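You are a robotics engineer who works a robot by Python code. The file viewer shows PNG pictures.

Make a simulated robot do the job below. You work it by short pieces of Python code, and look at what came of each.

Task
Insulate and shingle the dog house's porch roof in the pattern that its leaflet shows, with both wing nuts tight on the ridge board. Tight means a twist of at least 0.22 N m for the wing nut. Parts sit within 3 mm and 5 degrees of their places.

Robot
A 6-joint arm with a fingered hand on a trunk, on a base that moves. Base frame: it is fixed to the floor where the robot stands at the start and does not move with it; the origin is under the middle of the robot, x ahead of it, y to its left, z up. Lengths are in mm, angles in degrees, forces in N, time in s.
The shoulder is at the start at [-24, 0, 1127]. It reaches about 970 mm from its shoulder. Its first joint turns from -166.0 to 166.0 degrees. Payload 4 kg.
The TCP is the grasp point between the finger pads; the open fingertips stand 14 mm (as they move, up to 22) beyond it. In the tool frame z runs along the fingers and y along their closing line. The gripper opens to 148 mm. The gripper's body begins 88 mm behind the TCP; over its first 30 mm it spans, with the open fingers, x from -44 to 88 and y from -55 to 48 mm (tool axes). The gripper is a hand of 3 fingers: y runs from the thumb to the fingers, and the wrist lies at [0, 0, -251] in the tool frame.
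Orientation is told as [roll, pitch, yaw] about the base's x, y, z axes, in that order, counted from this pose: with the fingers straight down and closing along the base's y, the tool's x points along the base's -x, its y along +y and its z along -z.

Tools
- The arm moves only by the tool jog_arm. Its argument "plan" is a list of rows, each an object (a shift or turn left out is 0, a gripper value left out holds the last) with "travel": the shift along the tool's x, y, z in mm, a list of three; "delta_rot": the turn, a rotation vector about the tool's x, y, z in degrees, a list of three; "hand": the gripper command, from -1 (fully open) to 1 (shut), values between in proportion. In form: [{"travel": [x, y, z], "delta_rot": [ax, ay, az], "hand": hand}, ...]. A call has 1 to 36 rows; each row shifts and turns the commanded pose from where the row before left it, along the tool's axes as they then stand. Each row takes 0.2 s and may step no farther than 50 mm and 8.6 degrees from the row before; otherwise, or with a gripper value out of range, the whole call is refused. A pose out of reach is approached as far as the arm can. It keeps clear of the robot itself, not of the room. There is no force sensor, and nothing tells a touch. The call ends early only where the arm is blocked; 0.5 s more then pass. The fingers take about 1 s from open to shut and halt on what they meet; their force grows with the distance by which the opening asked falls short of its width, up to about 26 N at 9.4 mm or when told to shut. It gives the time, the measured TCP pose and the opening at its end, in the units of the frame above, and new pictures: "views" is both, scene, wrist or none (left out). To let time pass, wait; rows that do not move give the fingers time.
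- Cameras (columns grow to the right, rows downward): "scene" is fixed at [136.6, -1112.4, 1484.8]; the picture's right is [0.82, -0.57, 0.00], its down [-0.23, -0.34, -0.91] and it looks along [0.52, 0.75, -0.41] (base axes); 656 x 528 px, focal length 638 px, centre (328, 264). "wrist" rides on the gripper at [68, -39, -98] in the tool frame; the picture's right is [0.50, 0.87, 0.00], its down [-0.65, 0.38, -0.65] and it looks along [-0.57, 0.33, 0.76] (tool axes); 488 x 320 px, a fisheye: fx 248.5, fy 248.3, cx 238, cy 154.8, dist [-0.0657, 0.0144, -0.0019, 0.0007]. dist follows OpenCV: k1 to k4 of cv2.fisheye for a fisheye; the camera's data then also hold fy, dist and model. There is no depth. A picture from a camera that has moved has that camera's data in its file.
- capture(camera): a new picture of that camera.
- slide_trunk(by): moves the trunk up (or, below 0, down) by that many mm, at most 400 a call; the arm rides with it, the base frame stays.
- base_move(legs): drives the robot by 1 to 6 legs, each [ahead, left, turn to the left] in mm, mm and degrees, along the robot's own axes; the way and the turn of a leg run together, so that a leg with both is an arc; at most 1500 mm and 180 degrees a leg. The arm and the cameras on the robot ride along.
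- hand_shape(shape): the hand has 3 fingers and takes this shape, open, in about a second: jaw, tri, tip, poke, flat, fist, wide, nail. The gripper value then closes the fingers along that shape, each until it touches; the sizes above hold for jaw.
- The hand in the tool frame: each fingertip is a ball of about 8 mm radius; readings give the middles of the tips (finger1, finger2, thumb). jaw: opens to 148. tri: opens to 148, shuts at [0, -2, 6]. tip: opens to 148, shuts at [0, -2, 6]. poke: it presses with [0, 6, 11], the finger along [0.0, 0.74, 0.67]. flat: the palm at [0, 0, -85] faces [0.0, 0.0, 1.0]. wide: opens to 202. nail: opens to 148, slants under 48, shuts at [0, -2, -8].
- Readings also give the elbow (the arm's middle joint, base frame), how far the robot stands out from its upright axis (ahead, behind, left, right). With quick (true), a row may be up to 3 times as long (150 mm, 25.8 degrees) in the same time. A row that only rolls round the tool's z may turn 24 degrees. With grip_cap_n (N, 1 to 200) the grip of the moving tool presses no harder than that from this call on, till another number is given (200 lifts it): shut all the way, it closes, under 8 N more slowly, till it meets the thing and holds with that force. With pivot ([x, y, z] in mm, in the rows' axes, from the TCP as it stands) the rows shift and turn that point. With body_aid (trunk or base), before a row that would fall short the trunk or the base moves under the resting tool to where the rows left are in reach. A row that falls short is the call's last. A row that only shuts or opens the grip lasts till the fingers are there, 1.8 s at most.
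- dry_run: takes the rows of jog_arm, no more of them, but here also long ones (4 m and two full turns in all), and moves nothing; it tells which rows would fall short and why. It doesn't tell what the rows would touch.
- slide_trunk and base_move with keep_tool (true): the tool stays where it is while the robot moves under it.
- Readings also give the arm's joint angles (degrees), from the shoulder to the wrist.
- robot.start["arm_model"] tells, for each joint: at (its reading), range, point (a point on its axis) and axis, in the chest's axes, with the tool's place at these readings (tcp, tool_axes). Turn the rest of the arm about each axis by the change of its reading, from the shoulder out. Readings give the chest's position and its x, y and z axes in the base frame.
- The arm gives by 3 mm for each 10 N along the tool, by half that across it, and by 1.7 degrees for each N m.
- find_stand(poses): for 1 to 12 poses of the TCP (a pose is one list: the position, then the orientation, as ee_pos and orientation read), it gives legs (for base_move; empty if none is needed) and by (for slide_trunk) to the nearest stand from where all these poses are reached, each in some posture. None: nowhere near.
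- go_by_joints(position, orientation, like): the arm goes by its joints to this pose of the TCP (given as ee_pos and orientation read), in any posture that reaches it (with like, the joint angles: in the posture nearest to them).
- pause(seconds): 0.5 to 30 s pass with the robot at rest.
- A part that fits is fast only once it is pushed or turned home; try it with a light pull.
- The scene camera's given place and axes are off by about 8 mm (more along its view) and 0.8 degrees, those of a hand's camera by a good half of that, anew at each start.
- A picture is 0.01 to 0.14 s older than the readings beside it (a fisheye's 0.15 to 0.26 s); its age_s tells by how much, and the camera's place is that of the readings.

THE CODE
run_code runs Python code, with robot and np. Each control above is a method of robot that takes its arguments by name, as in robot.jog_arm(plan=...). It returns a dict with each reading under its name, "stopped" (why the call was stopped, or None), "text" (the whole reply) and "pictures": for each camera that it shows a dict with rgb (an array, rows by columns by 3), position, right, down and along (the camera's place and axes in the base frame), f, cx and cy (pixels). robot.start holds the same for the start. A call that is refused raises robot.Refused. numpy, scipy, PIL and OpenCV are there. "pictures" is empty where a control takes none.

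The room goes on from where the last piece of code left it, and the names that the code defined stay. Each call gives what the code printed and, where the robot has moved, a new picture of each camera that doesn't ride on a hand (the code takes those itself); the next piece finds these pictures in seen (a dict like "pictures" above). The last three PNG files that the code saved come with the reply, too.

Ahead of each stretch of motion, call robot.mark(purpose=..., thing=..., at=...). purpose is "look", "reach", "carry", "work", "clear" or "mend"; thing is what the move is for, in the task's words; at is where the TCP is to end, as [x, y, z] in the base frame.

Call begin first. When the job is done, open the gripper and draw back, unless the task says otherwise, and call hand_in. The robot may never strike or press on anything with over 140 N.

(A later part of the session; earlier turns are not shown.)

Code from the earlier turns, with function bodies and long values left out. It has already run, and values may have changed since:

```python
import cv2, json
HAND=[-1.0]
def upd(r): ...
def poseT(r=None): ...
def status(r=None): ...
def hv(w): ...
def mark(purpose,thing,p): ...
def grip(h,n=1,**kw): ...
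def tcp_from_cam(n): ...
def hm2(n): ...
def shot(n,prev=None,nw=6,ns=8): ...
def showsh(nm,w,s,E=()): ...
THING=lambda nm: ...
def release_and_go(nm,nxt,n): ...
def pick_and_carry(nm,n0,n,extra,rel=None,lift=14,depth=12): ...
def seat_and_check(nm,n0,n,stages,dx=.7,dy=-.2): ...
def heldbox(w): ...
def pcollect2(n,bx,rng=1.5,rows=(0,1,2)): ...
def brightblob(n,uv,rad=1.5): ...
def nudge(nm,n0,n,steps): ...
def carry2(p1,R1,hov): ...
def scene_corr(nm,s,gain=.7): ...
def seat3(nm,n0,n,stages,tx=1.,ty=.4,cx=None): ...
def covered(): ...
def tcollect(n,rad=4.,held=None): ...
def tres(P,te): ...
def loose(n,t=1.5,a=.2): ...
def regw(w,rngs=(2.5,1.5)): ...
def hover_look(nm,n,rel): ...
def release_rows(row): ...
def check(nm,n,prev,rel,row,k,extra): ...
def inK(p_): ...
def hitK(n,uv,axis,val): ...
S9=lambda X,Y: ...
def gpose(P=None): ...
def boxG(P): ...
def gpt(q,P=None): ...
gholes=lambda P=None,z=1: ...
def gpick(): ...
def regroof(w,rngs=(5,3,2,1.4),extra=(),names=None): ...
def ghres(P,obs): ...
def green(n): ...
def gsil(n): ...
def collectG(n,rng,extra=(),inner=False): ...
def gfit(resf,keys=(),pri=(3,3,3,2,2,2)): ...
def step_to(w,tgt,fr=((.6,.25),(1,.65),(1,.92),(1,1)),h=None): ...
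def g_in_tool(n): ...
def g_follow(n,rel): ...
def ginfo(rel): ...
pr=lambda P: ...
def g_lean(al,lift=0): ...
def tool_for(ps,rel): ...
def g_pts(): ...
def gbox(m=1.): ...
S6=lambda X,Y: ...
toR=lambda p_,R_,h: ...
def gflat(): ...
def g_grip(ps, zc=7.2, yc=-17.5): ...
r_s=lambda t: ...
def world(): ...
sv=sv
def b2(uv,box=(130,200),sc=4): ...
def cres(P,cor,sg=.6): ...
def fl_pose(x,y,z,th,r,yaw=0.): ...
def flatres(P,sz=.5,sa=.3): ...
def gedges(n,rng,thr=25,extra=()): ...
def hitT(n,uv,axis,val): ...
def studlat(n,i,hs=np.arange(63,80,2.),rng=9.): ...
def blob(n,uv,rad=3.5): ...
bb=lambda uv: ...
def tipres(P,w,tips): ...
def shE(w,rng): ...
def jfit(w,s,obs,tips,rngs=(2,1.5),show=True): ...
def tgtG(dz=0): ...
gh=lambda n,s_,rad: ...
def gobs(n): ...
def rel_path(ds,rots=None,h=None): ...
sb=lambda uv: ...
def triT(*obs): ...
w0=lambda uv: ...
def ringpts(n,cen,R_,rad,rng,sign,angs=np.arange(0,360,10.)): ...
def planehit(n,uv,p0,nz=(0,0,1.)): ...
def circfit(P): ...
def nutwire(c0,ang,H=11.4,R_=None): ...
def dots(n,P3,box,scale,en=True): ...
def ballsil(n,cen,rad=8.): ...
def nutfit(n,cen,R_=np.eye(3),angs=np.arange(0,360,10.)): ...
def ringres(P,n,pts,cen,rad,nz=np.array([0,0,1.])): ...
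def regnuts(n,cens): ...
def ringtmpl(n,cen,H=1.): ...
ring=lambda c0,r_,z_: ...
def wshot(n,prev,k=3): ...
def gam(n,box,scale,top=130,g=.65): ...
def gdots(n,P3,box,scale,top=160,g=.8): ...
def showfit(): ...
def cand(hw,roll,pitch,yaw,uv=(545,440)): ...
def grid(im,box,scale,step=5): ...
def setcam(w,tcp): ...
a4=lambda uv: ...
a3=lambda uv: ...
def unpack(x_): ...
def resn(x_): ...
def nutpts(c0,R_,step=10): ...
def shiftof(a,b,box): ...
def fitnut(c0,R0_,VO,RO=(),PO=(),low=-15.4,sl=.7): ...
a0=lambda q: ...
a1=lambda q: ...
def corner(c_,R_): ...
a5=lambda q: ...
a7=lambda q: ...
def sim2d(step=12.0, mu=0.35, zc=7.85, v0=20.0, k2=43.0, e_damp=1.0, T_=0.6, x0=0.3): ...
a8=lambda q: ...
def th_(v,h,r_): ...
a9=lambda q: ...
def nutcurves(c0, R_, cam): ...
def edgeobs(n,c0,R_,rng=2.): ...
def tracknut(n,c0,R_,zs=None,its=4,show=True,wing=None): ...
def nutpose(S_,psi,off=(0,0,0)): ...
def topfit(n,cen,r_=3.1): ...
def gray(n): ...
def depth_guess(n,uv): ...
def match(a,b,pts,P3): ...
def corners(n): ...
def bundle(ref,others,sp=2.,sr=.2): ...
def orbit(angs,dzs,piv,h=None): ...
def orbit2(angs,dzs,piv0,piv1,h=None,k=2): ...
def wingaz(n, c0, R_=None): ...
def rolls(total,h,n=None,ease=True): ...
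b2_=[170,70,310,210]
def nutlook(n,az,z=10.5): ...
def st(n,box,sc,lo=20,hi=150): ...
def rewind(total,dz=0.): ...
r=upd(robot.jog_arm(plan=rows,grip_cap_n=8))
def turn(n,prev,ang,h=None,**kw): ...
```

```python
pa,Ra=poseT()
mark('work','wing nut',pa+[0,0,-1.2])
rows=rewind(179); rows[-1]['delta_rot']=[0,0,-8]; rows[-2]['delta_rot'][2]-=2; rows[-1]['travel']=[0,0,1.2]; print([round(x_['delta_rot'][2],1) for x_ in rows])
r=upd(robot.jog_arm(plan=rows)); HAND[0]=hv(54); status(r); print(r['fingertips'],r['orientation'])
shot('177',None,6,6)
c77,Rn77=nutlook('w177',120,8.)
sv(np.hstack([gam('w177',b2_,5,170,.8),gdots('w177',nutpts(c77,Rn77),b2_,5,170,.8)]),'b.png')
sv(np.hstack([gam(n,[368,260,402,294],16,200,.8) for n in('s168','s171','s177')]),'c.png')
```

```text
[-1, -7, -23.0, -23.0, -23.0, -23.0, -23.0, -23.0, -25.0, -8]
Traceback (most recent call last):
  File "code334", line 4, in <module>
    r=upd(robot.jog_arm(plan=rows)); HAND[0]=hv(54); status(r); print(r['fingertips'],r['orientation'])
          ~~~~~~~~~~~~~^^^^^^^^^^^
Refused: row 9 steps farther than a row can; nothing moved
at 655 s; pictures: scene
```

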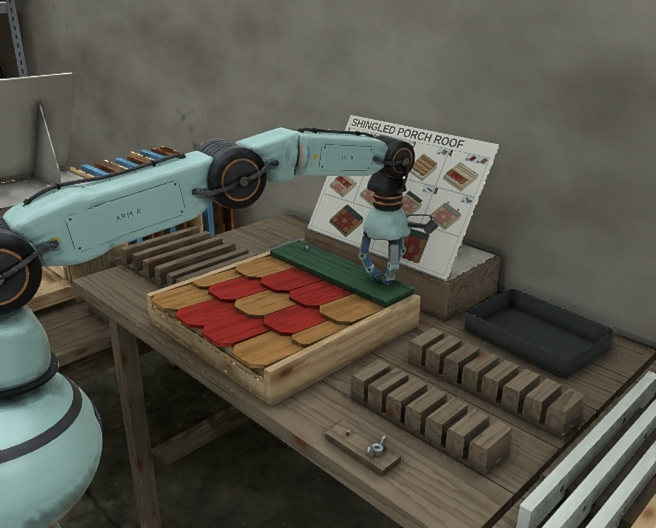

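```python
def rewind(total,dz=0.):
    return [dict(hand=hv(42),delta_rot=[0,0,-1]),dict(hand=hv(54),delta_rot=[0,0,-7])]+rolls(-(total-16),hv(54),ease=False)+[dict(hand=hv(54),delta_rot=[0,0,-8],travel=[0,0,dz])]
r=upd(robot.jog_arm(plan=rewind(179,1.2))); HAND[0]=hv(54); status(r); print(r['fingertips'],r['orientation'])
shot('177',None,6,6)
c77,Rn77=nutlook('w177',120,8.)
sv(np.hstack([gam('w177',b2_,5,170,.8),gdots('w177',nutpts(c77,Rn77),b2_,5,170,.8)]),'b.png')
sv(np.hstack([gam(n,[368,260,402,294],16,200,.8) for n in('s168','s171','s177')]),'c.png')
```

```text
t 657.0 T [402.24  84.7   84.6 ] z [-0.003, 0.002, -1.0] y [1.0, 0.002, -0.003] w 53.5 q [ 10.  66.  27.   1.  80. -11.] stop None
[[30.4, 17.2, 6.0], [-29.6, 17.4, 5.8], [0.6, -35.0, 5.7]] [-0.2, 0.1, -79.9]
w177 top in tool [-2.36  0.55  7.99] tilt [ 1.9 -1.6] px [236.76 146.98]
at 658 s; pictures: scene, b.png, c.png
```

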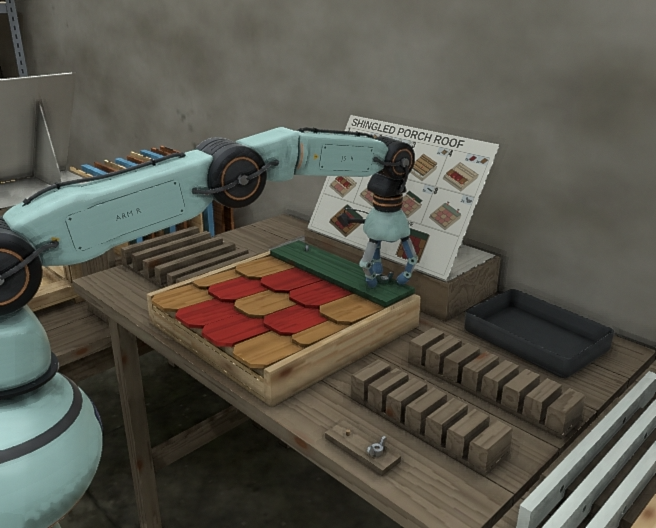

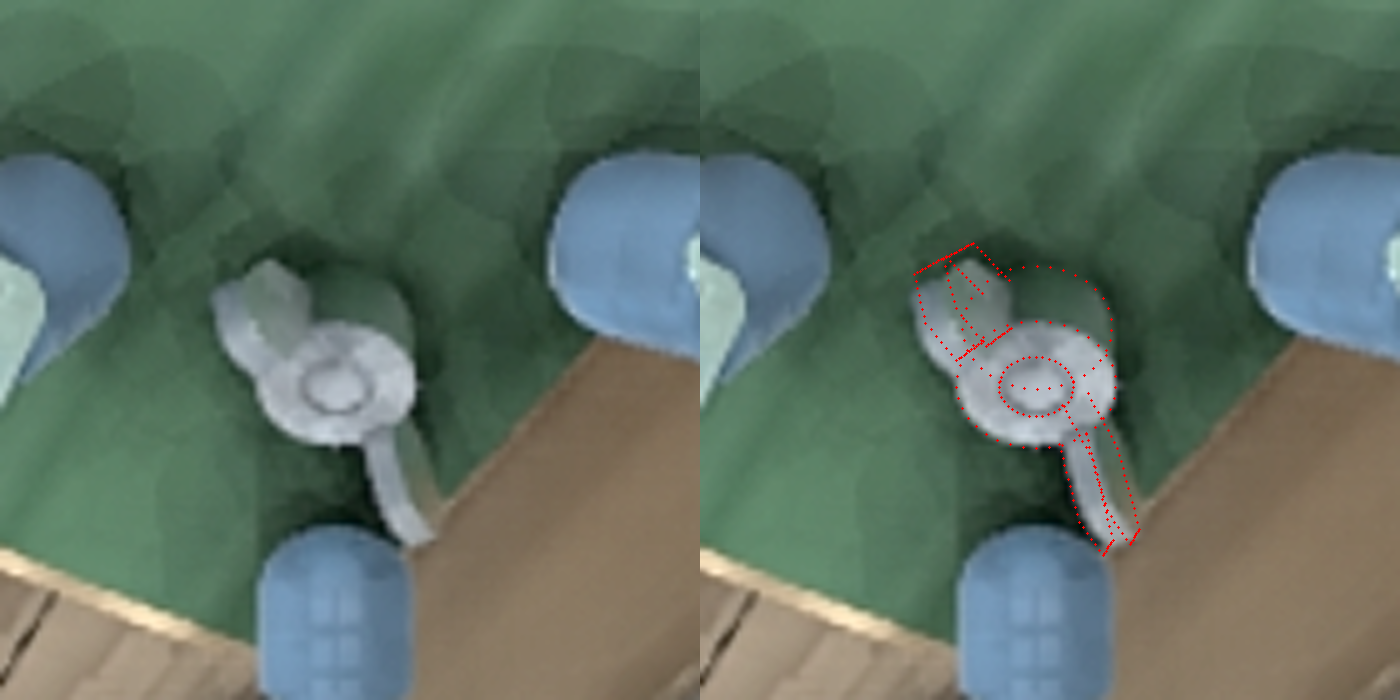

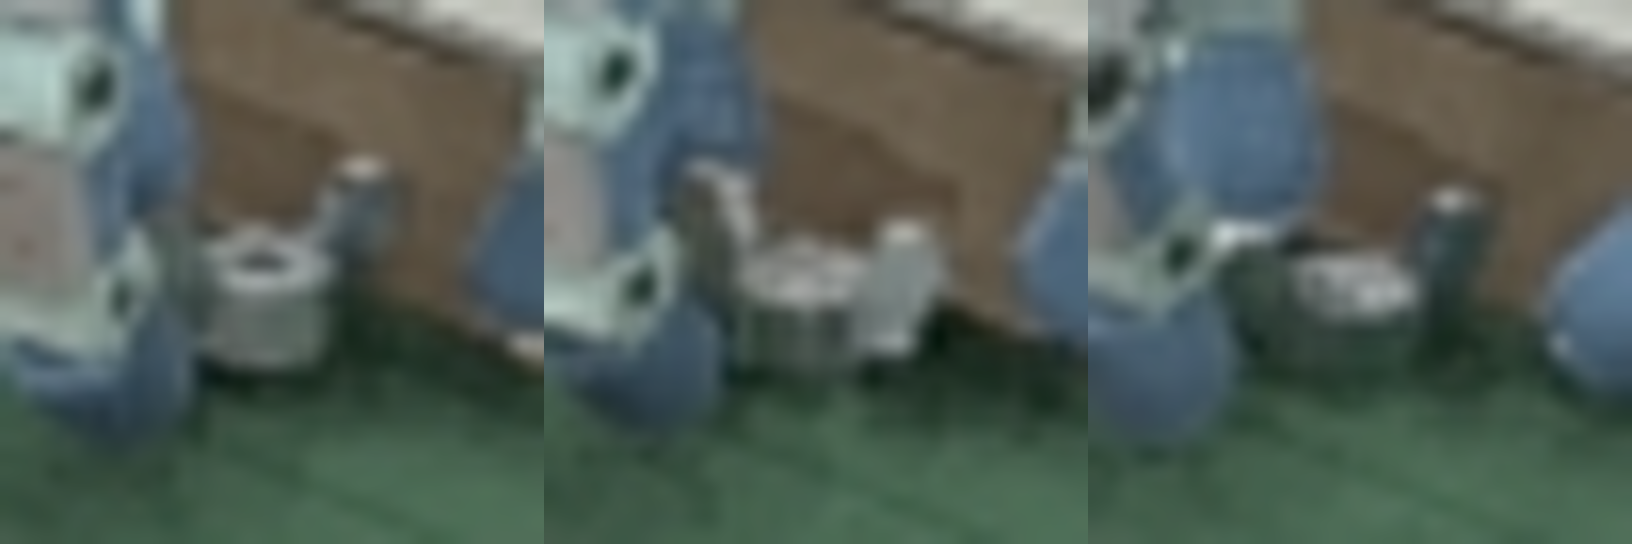

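```python
pa,Ra=poseT()
mark('work','wing nut',pa)
rows=[dict(travel=[-1.6,.1,0],hand=hv(32)),dict(hand=hv(19))]+rolls(50,hv(19))
r=upd(robot.jog_arm(plan=rows)); HAND[0]=hv(19); status(r); print(r['fingertips'],r['orientation'],r['joint angles'])
shot('178',None,6,6)
sv(np.hstack([gam('w173',b2_,5,170,.8),gam('w178',b2_,5,170,.8)]),'b.png')
```

```text
t 659.9 T [402.08  83.2   84.4 ] z [-0.005, 0.003, -1.0] y [0.641, -0.767, -0.005] w 21.0 q [11. 67. 26.  2. 80. 39.] stop None
[[13.5, 7.0, 4.7], [-11.6, 5.8, 3.7], [0.5, -17.2, 5.0]] [-0.3, -0.1, -130.1] [10.7, 66.6, 0.0, 26.2, 1.5, 80.1, 39.4]
at 660 s; pictures: scene, b.png
```

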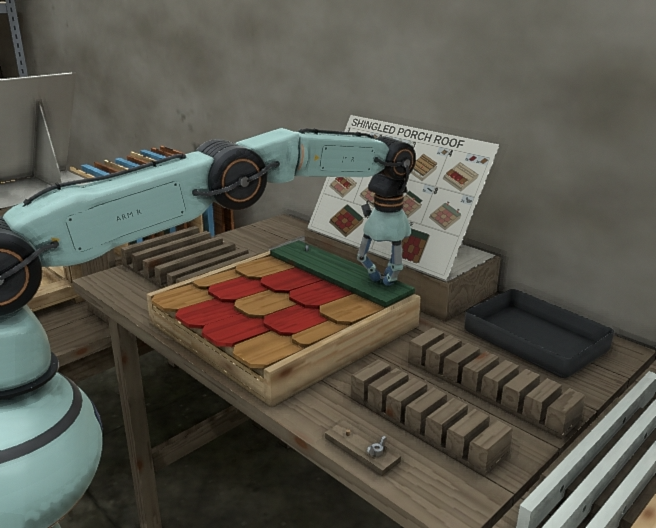

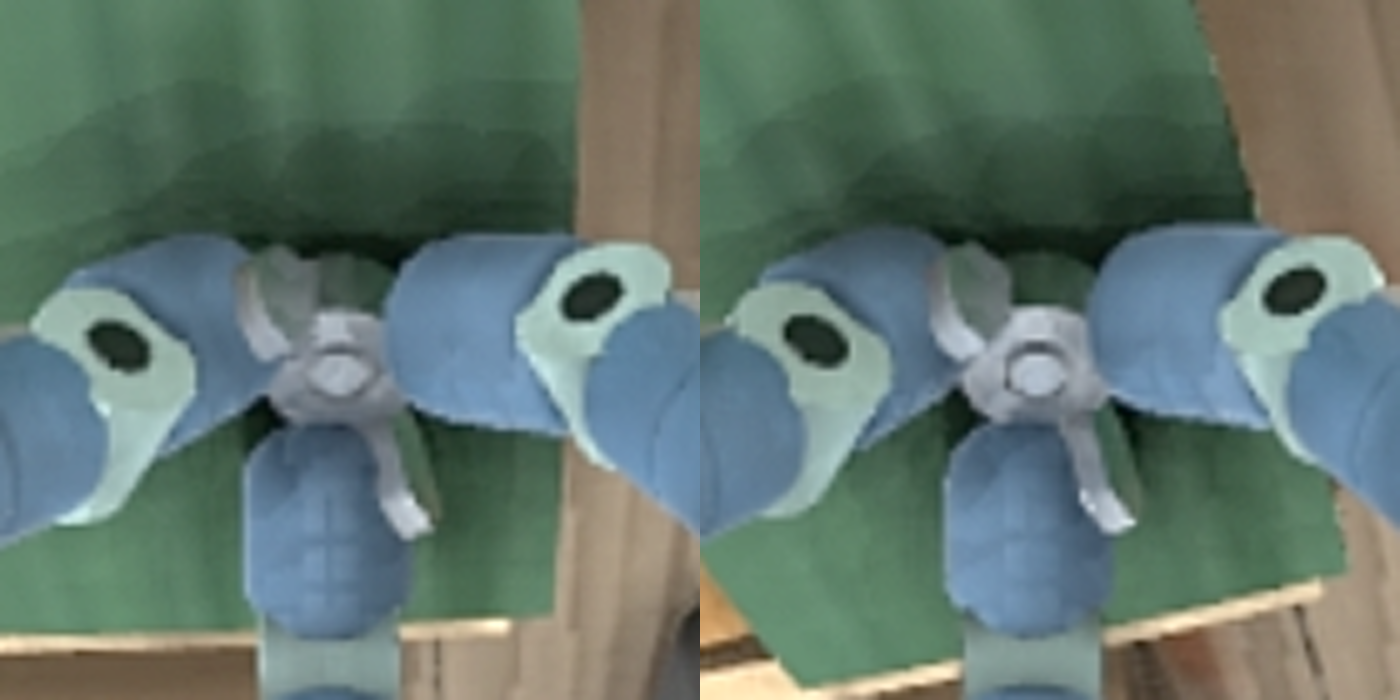

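```python
turn('179','178',40)
```

```text
t 661.5 T [401.63  83.59  84.8 ] z [-0.005, 0.005, -1.0] y [-0.005, -1.0, -0.005] w 19.3 q [11. 66. 26.  2. 80. 80.] stop None
[[12.1, 8.3, 4.0], [-11.6, 5.8, 3.7], [-0.2, -16.1, 4.5]] [-0.3, -0.3, -170.3] dJ7 40.1
at 662 s; pictures: scene, b.png
```

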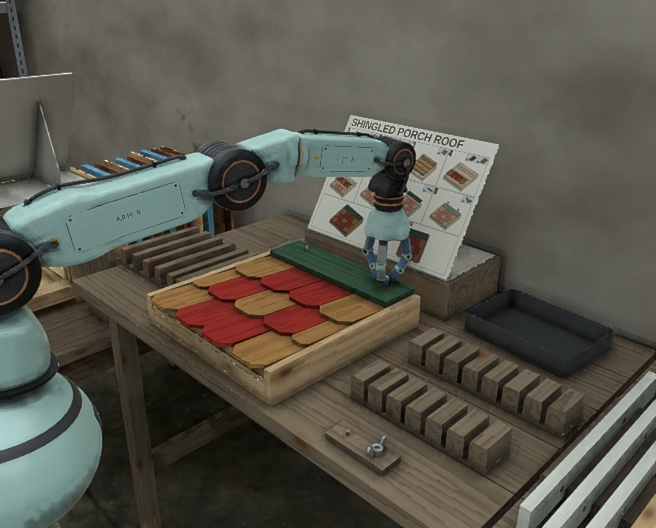

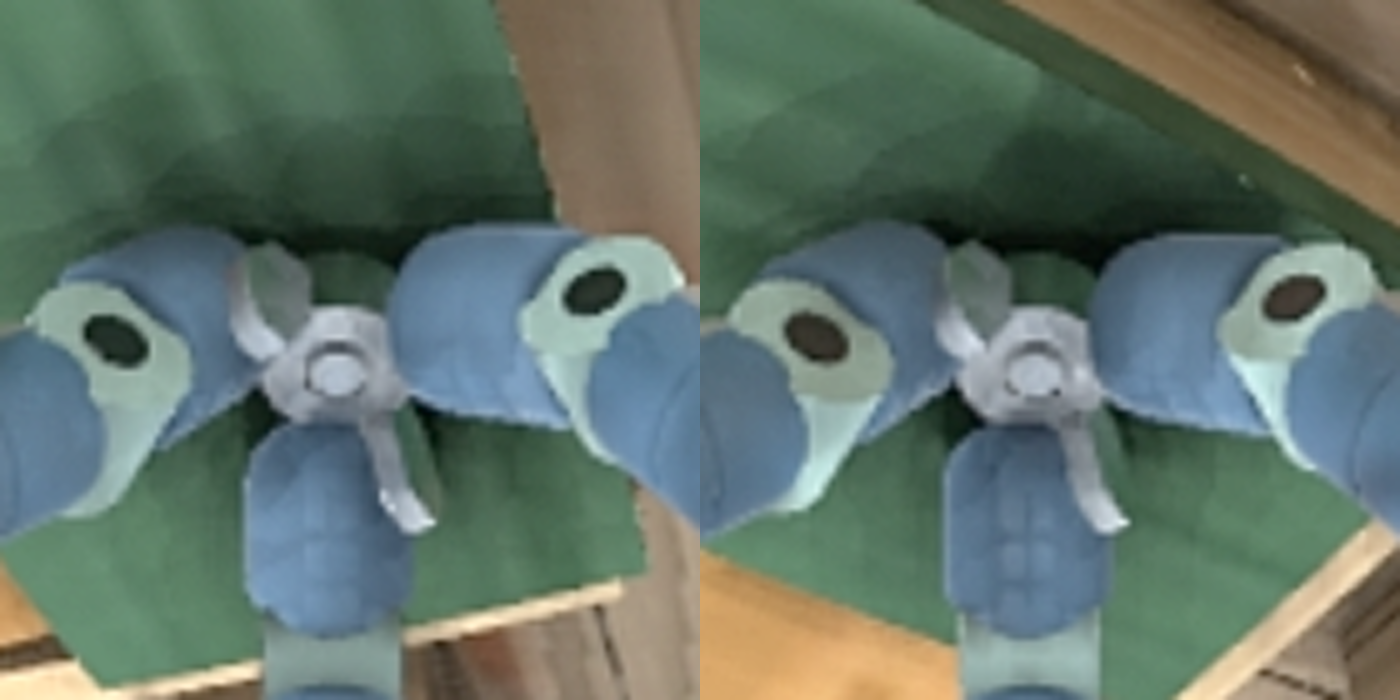

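```python
turn('180','179',45)
```

```text
t 663.1 T [401.89  84.45  86.1 ] z [-0.006, -0.001, -1.0] y [-0.708, -0.706, 0.005] w 20.2 q [ 10.  67.  26.   1.  80. 125.] stop None
[[12.7, 7.5, 5.7], [-12.7, 7.1, 5.3], [0.3, -17.1, 5.4]] [0.3, -0.2, 144.9] dJ7 45.2
at 664 s; pictures: scene, b.png
```

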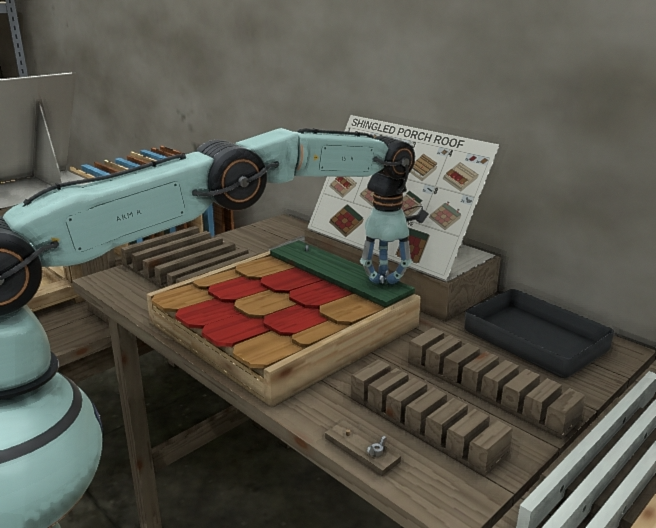

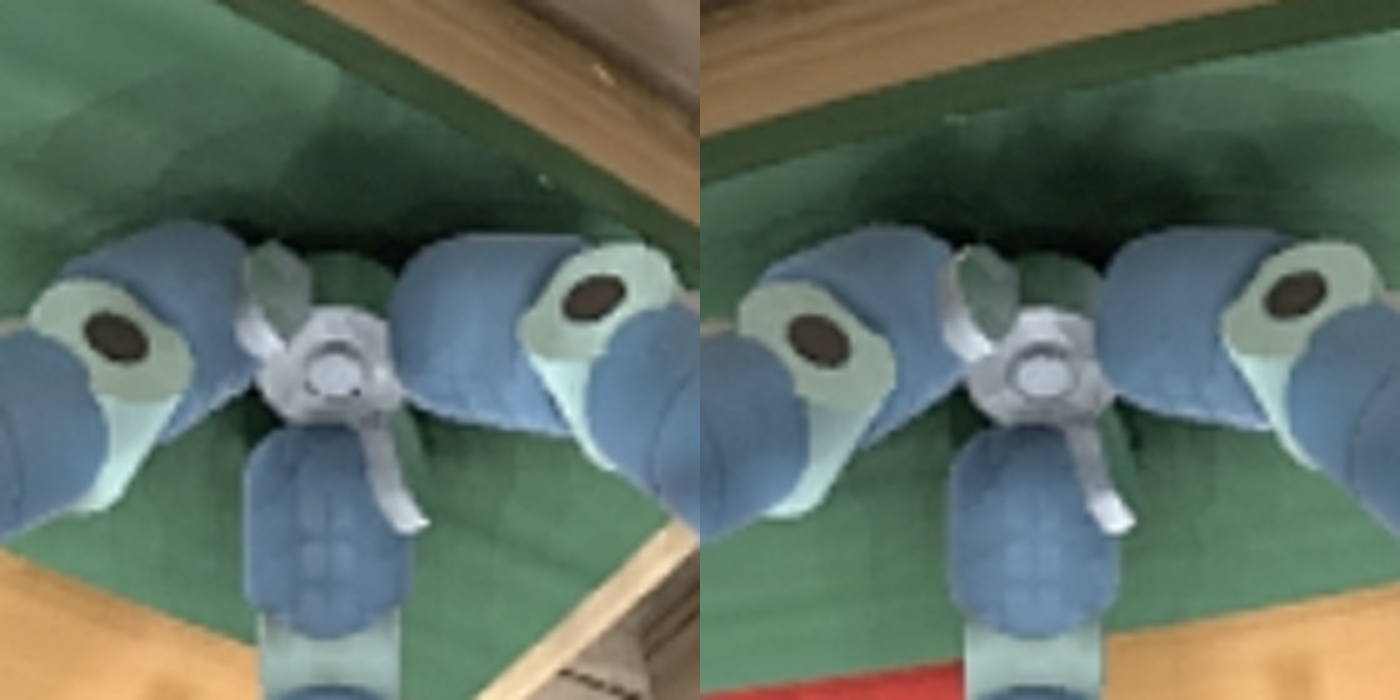

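```python
turn('181','180',44)
```

```text
t 664.7 T [401.97  84.34  86.5 ] z [-0.004, 0.005, -1.0] y [-1.0, -0.016, 0.003] w 18.2 q [ 11.  66.  27.   2.  80. 168.] stop None
[[14.4, 7.4, 4.6], [-13.1, 7.6, 4.8], [0.7, -16.8, 6.0]] [0.2, -0.3, 100.9] dJ7 43.6
at 665 s; pictures: scene, b.png
```

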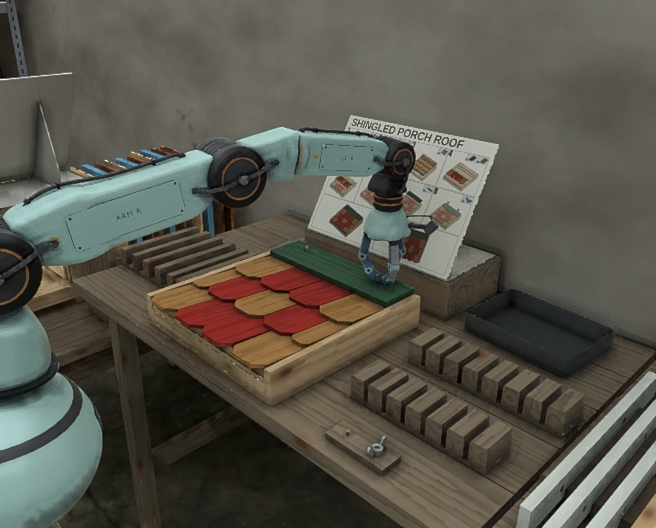

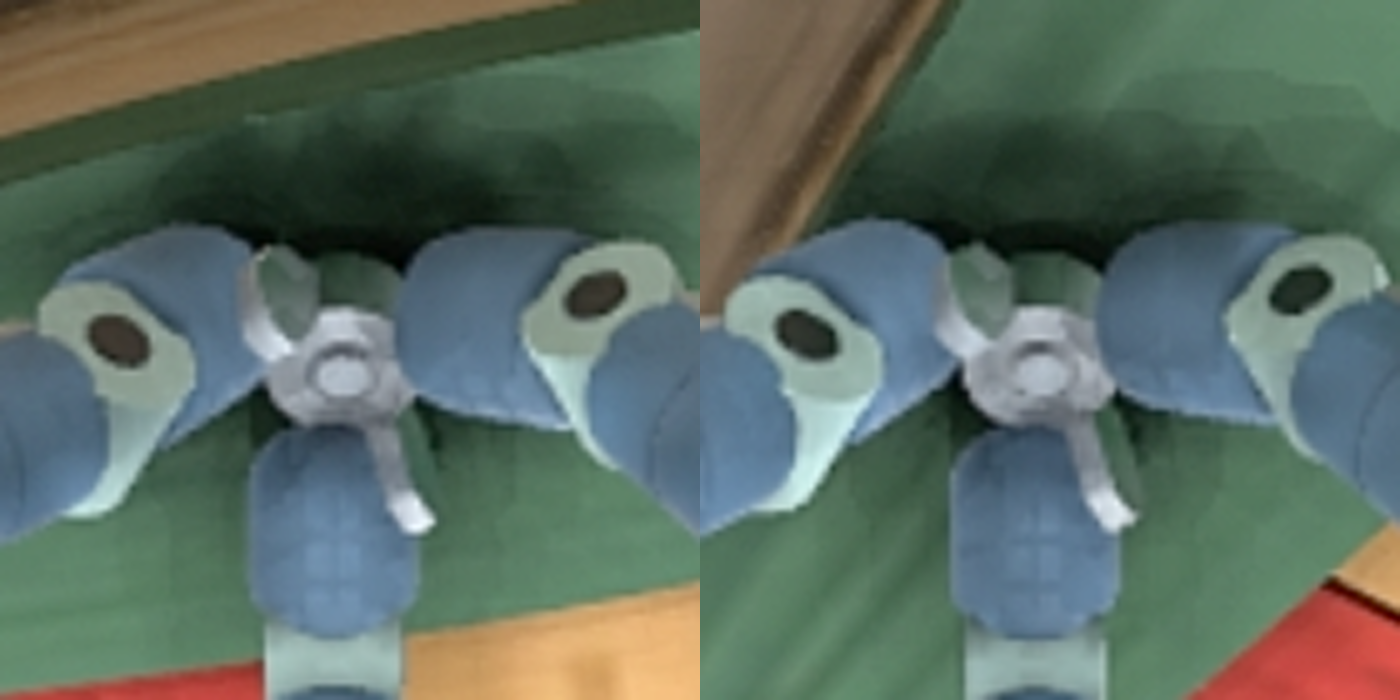

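```python
pa,Ra=poseT()
mark('work','wing nut',pa)
r=upd(robot.jog_arm(plan=rewind(179,0.))); HAND[0]=hv(54); status(r); print(r['fingertips'],r['orientation'])
shot('182',None,8,8)
c82,Rn82=nutlook('w182',120,8.)
b3=[205,112,270,185]
sv(np.hstack([st('w171',b3,8,10,190),st('w177',b3,8,10,190),st('w182',b3,8,10,190)]),'b.png')
sv(np.hstack([gam(n,[368,260,402,294],16,200,.8) for n in('s171','s177','s182')]),'c.png')
```

```text
t 667.7 T [402.7   82.69  84.4 ] z [-0.003, -0.0, -1.0] y [1.0, 0.0, -0.003] w 54.3 q [ 11.  67.  26.   1.  80. -11.] stop None
[[30.5, 18.1, 6.0], [-30.3, 17.7, 6.0], [1.0, -34.7, 6.6]] [-0.2, 0.0, -80.0]
w182 top in tool [ 0.1  -0.36  8.01] tilt [ 2.5 -0.7] px [237.51 143.46]
at 668 s; pictures: scene, b.png, c.png
```

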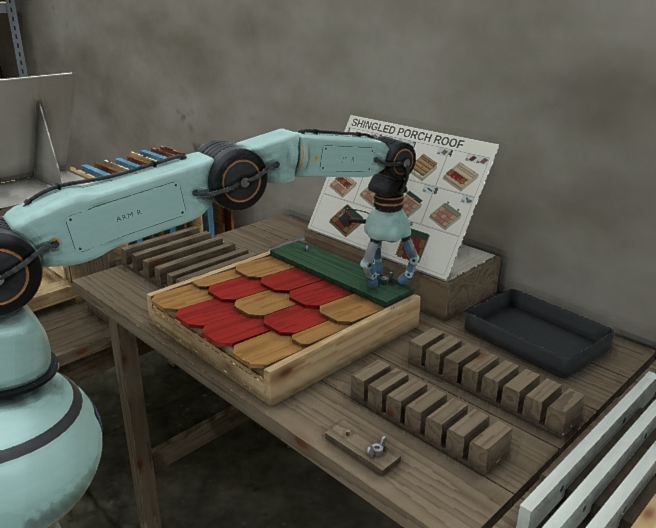

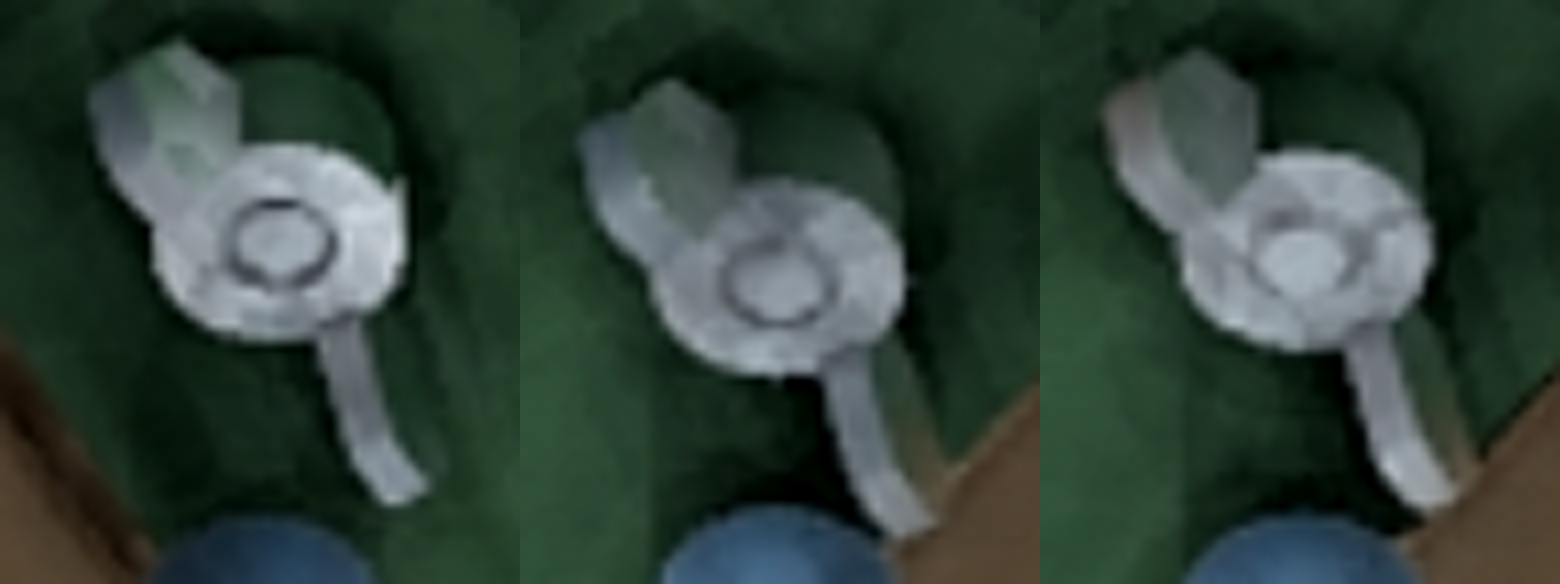

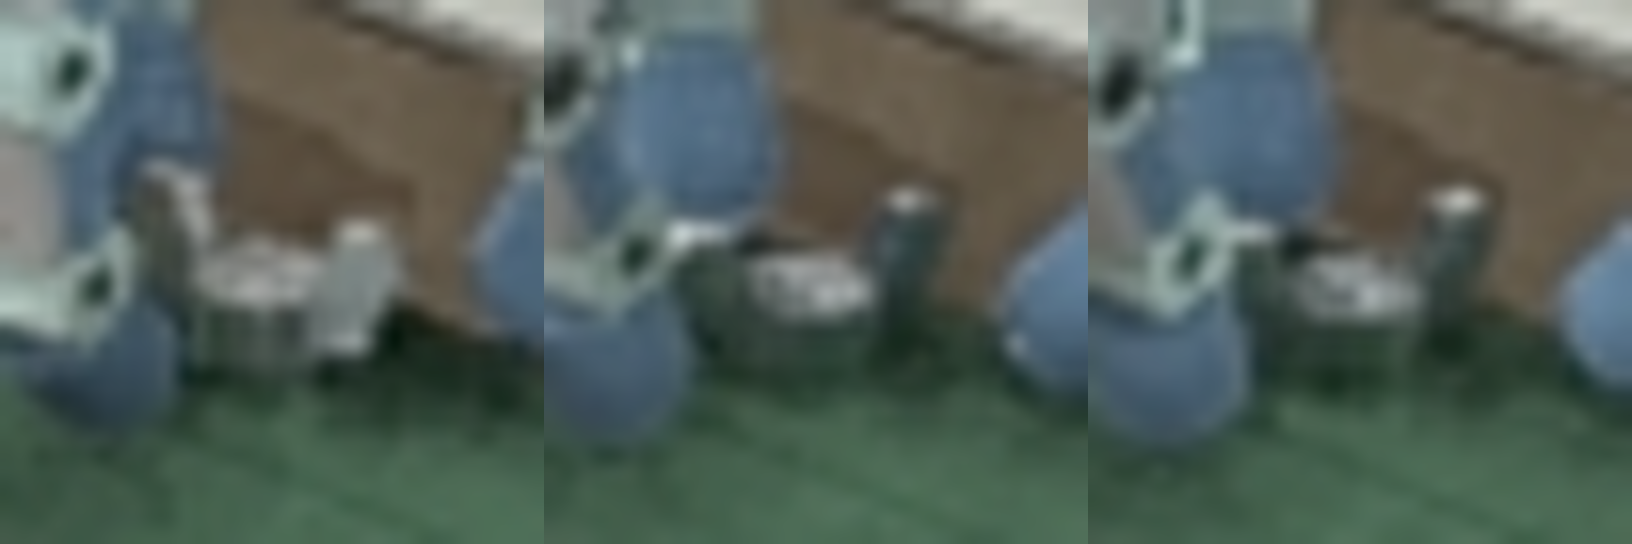

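```python
pa,Ra=poseT()
mark('work','wing nut',pa)
rows=[dict(hand=hv(32)),dict(hand=hv(19))]+rolls(65,hv(19))
r=upd(robot.jog_arm(plan=rows)); HAND[0]=hv(19); status(r); print(r['fingertips'],r['orientation'],r['joint angles'])
shot('183',None,6,6)
sv(np.hstack([gam('w178',b2_,5,170,.8),gam('w183',b2_,5,170,.8)]),'b.png')
```

```text
t 670.9 T [399.69  81.79  83.2 ] z [-0.008, 0.0, -1.0] y [0.423, -0.906, -0.003] w 19.8 q [11. 67. 25.  1. 81. 54.] stop None
[[14.7, 8.7, 6.3], [-15.1, 8.3, 6.5], [0.1, -19.5, 5.7]] [-0.2, -0.4, -145.0] [10.7, 67.1, 0.0, 25.1, 1.3, 80.9, 54.3]
at 671 s; pictures: scene, b.png
```

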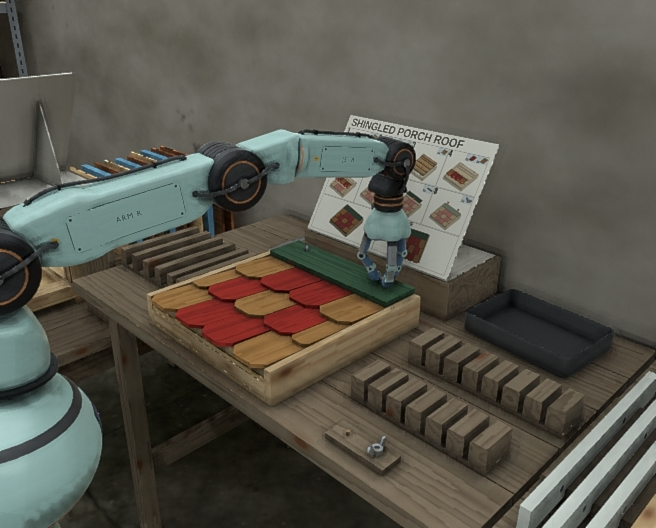

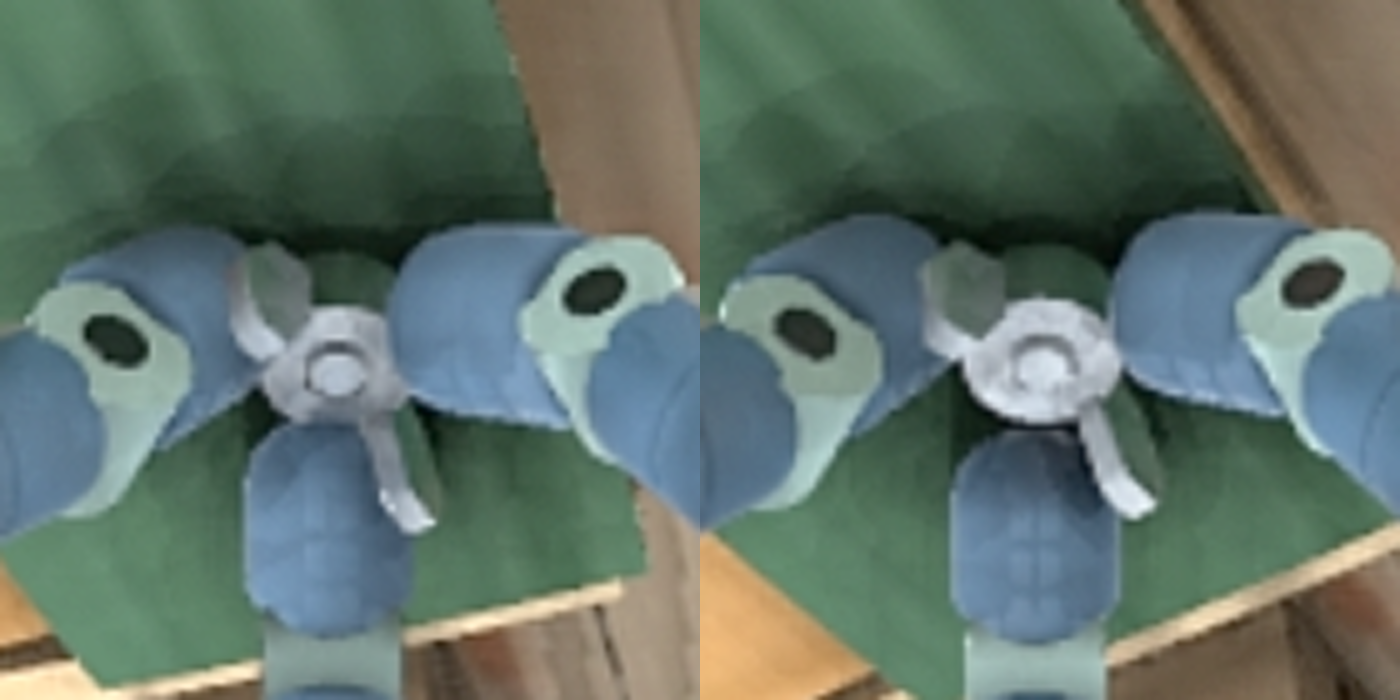

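```python
turn('184','183',20)
```

```text
t 672.4 T [397.97  83.52  84.8 ] z [-0.01, -0.001, -1.0] y [0.087, -0.996, 0.0] w 18.3 q [11. 66. 27.  1. 80. 74.] stop None
[[16.0, 8.8, 7.0], [-15.1, 8.3, 6.5], [-0.6, -17.6, 5.9]] [0.0, -0.6, -165.0] dJ7 20.0
at 673 s; pictures: scene, b.png
```

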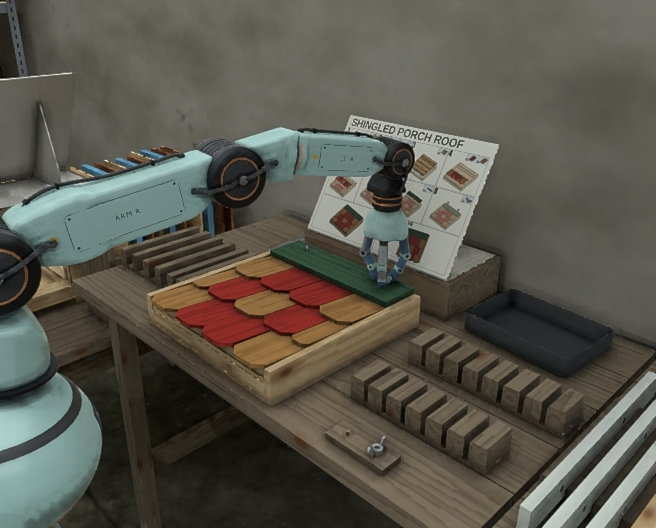

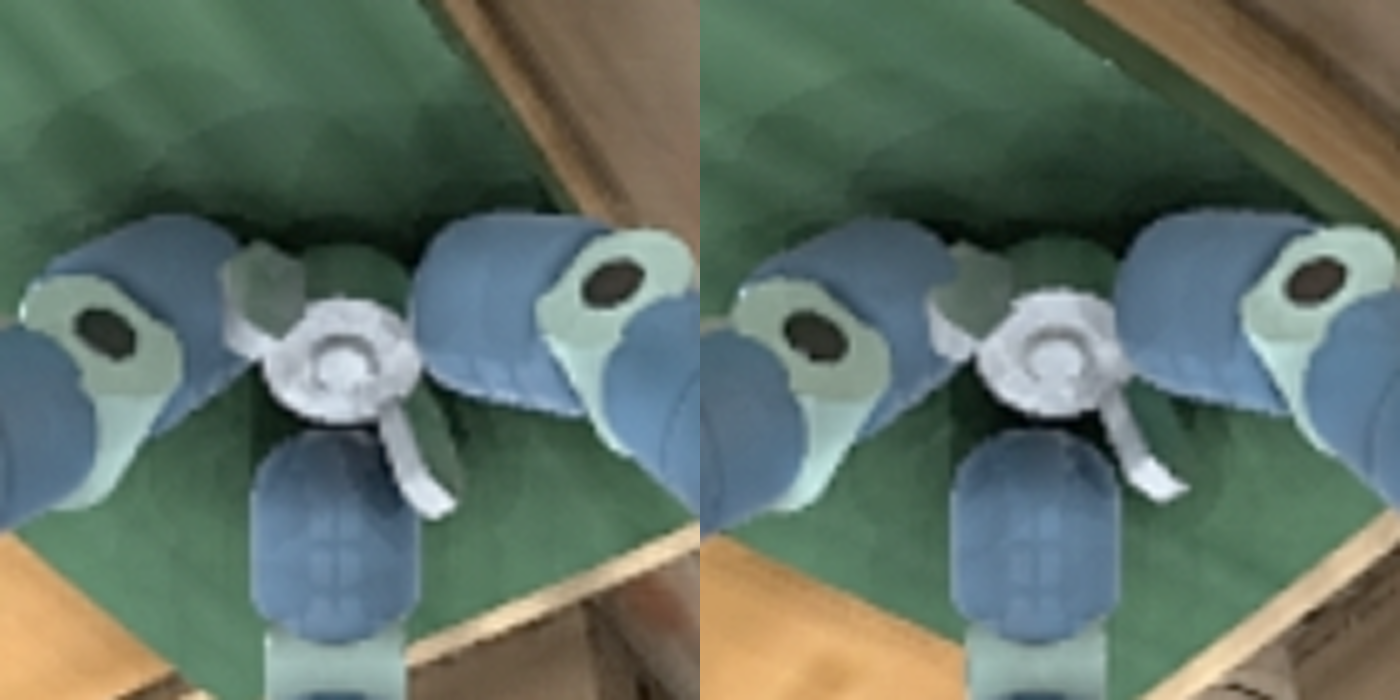

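```python
r=grip(1.0,grip_cap_n=15); print(r['orientation'],r['joint angles'])
shot('185',None,5,4)
sv(np.hstack([gam('w184',b2_,5,170,.8),gam('w185',b2_,5,170,.8)]),'b.png')
```

```text
t 673.6 T [398.33  83.86  86.2 ] z [-0.011, 0.001, -1.0] y [0.089, -0.996, -0.002] w 7.3 q [10. 66. 27.  1. 80. 74.] stop None
[[17.6, 10.4, 5.8], [-10.0, 5.7, 6.3], [-0.6, -15.2, 9.2]]
[-0.1, -0.6, -164.9] [10.5, 66.2, 0.0, 26.9, 1.3, 80.2, 74.3]
at 674 s; pictures: scene, b.png
```

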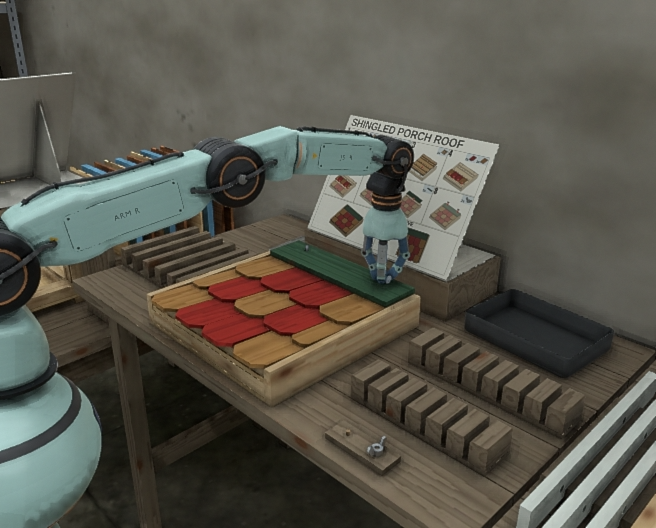

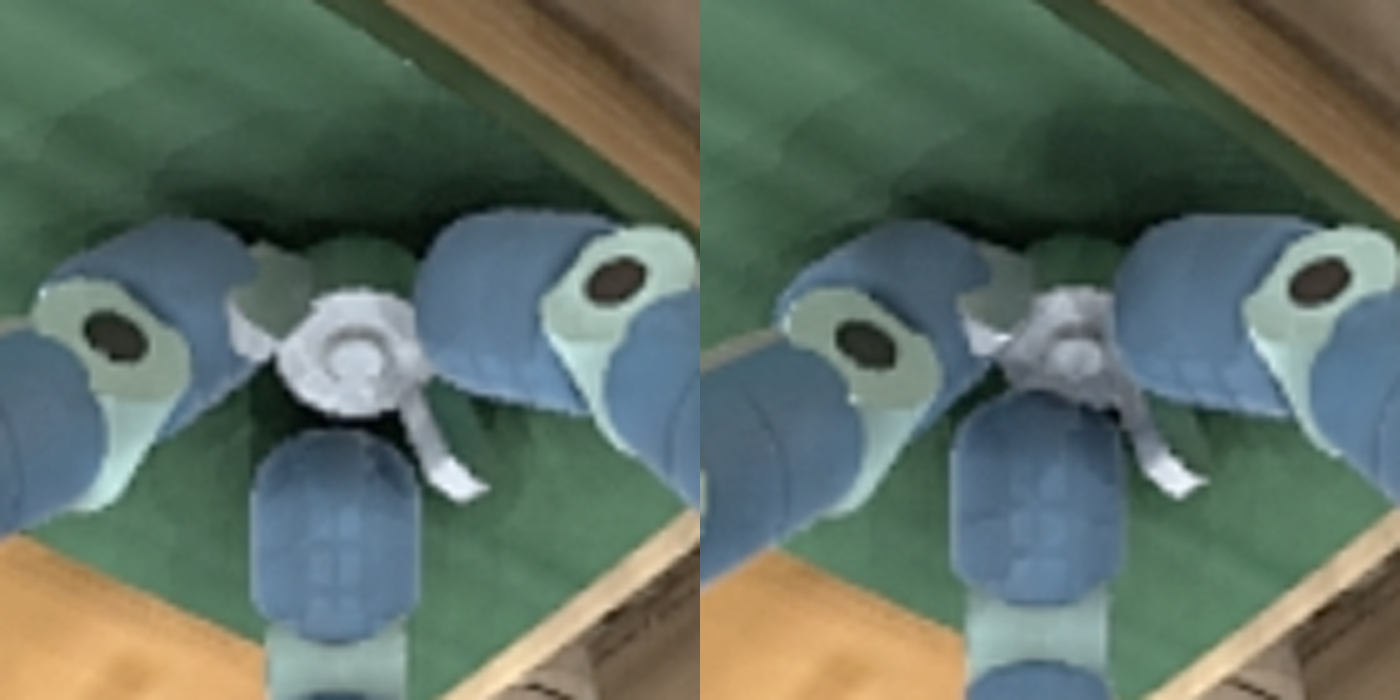

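```python
for nm,bx in dict(boardback=[235,60,300,108],corner=[262,180,310,215],shingle=[60,60,120,140],far=[330,20,400,80],side=[400,150,450,220],bottom=[195,215,220,260]).items():
    try: print(nm,shiftof('w184','w185',bx))
    except Exception as e: print(nm,'x')
for a_1,b_1 in(('s182','s185'),('s161','s185')):
  for nm,bx in dict(framecorner=[255,362,290,408],ridge=[398,282,425,318],left=[145,285,180,320],studL=[295,238,320,256],ref=[470,290,520,330]).items():
    try: print(a_1,nm,shiftof(a_1,b_1,bx))
    except Exception as e: print(nm,'x')
sv(np.vstack([cv2.resize(gam(n,[0,0,488,260],1,170,.8),None,fx=2.2,fy=2.2,interpolation=cv2.INTER_CUBIC) for n in('w184','w185')]),'a.png')
```

```text
boardback (array([ 0.84, -1.19], dtype=float32), 0.982)
corner (array([ 1.29, -0.2 ], dtype=float32), 0.982)
shingle (array([ 4.04, -0.77], dtype=float32), 0.926)
far (array([1.69, 1.55], dtype=float32), 0.984)
side (array([0.1 , 0.02], dtype=float32), 0.997)
bottom (array([ 2.08, -0.59], dtype=float32), 0.988)
s182 framecorner (array([-0.22,  0.07], dtype=float32), 0.983)
s182 ridge (array([ 0.04, -0.08], dtype=float32), 0.992)
s182 left (array([ 0.15, -0.07], dtype=float32), 0.99)
s182 studL (array([0.01, 0.01], dtype=float32), 0.999)
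s182 ref (array([-0.03,  0.01], dtype=float32), 1.0)
s161 framecorner (array([-0.21,  0.09], dtype=float32), 0.985)
s161 ridge (array([ 0.14, -0.12], dtype=float32), 0.995)
s161 left (array([ 0.15, -0.08], dtype=float32), 0.983)
s161 studL (array([ 0.02, -0.03], dtype=float32), 0.999)
s161 ref (array([-0.  ,  0.02], dtype=float32), 0.999)
at 674 s; pictures: a.png
```

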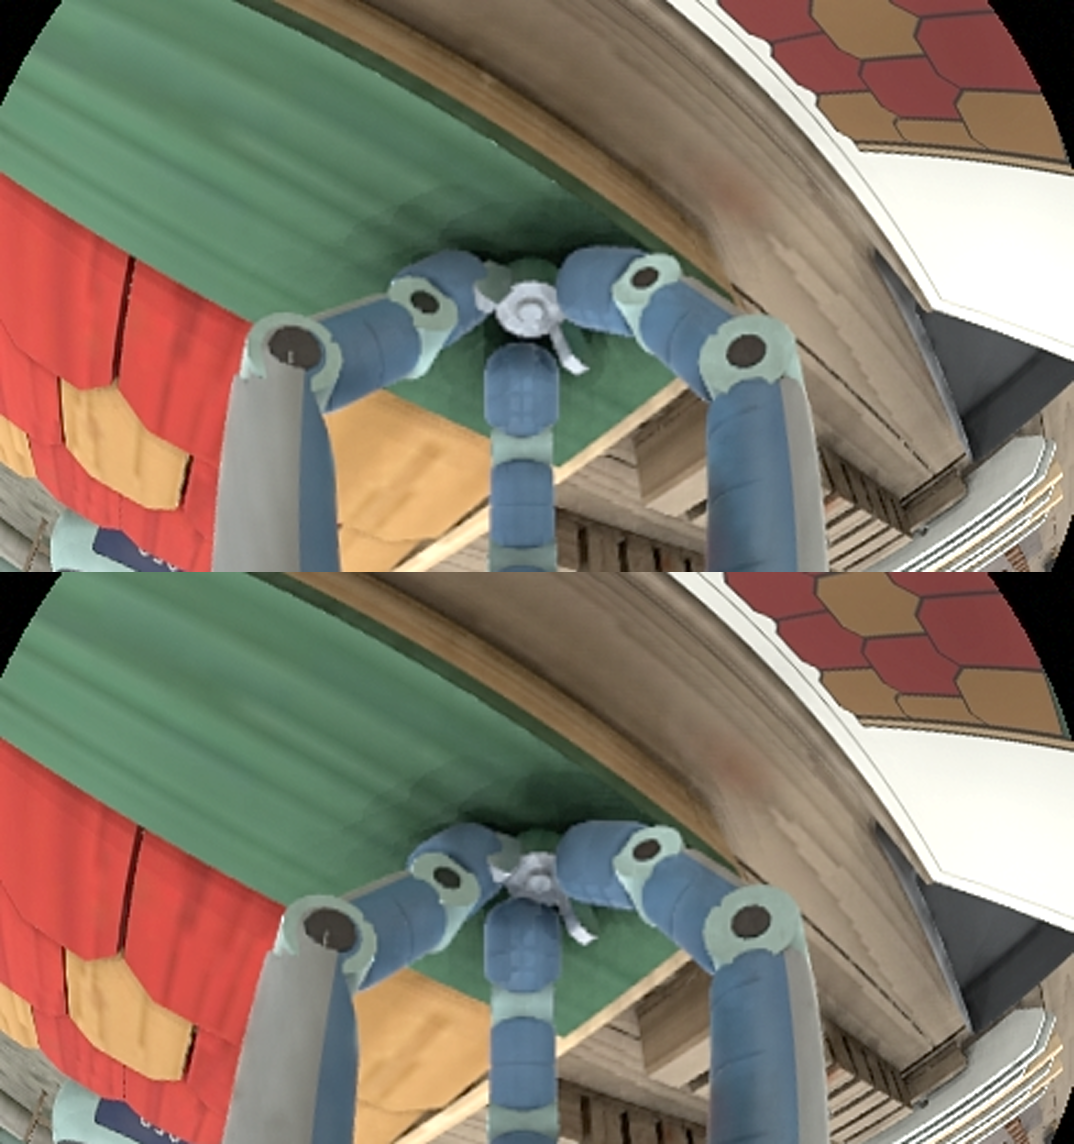

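```python
turn('186','185',12)
for n in('w184','w185','w186'):
    print(n,tcp_from_cam(n)[0].round(1))
```

```text
t 675.3 T [397.65  85.2   87.8 ] z [-0.012, 0.001, -1.0] y [-0.117, -0.993, 0.0] w 7.6 q [10. 66. 27.  1. 80. 86.] stop None
[[14.9, 6.0, 5.0], [-6.0, 3.1, 4.7], [0.0, -12.7, 8.5]] [0.0, -0.7, -176.7] dJ7 11.8
w184 [397.1  84.4  83.5]
w185 [397.1  85.2  86.1]
w186 [397.3  85.4  86.4]
at 676 s; pictures: scene, b.png
```

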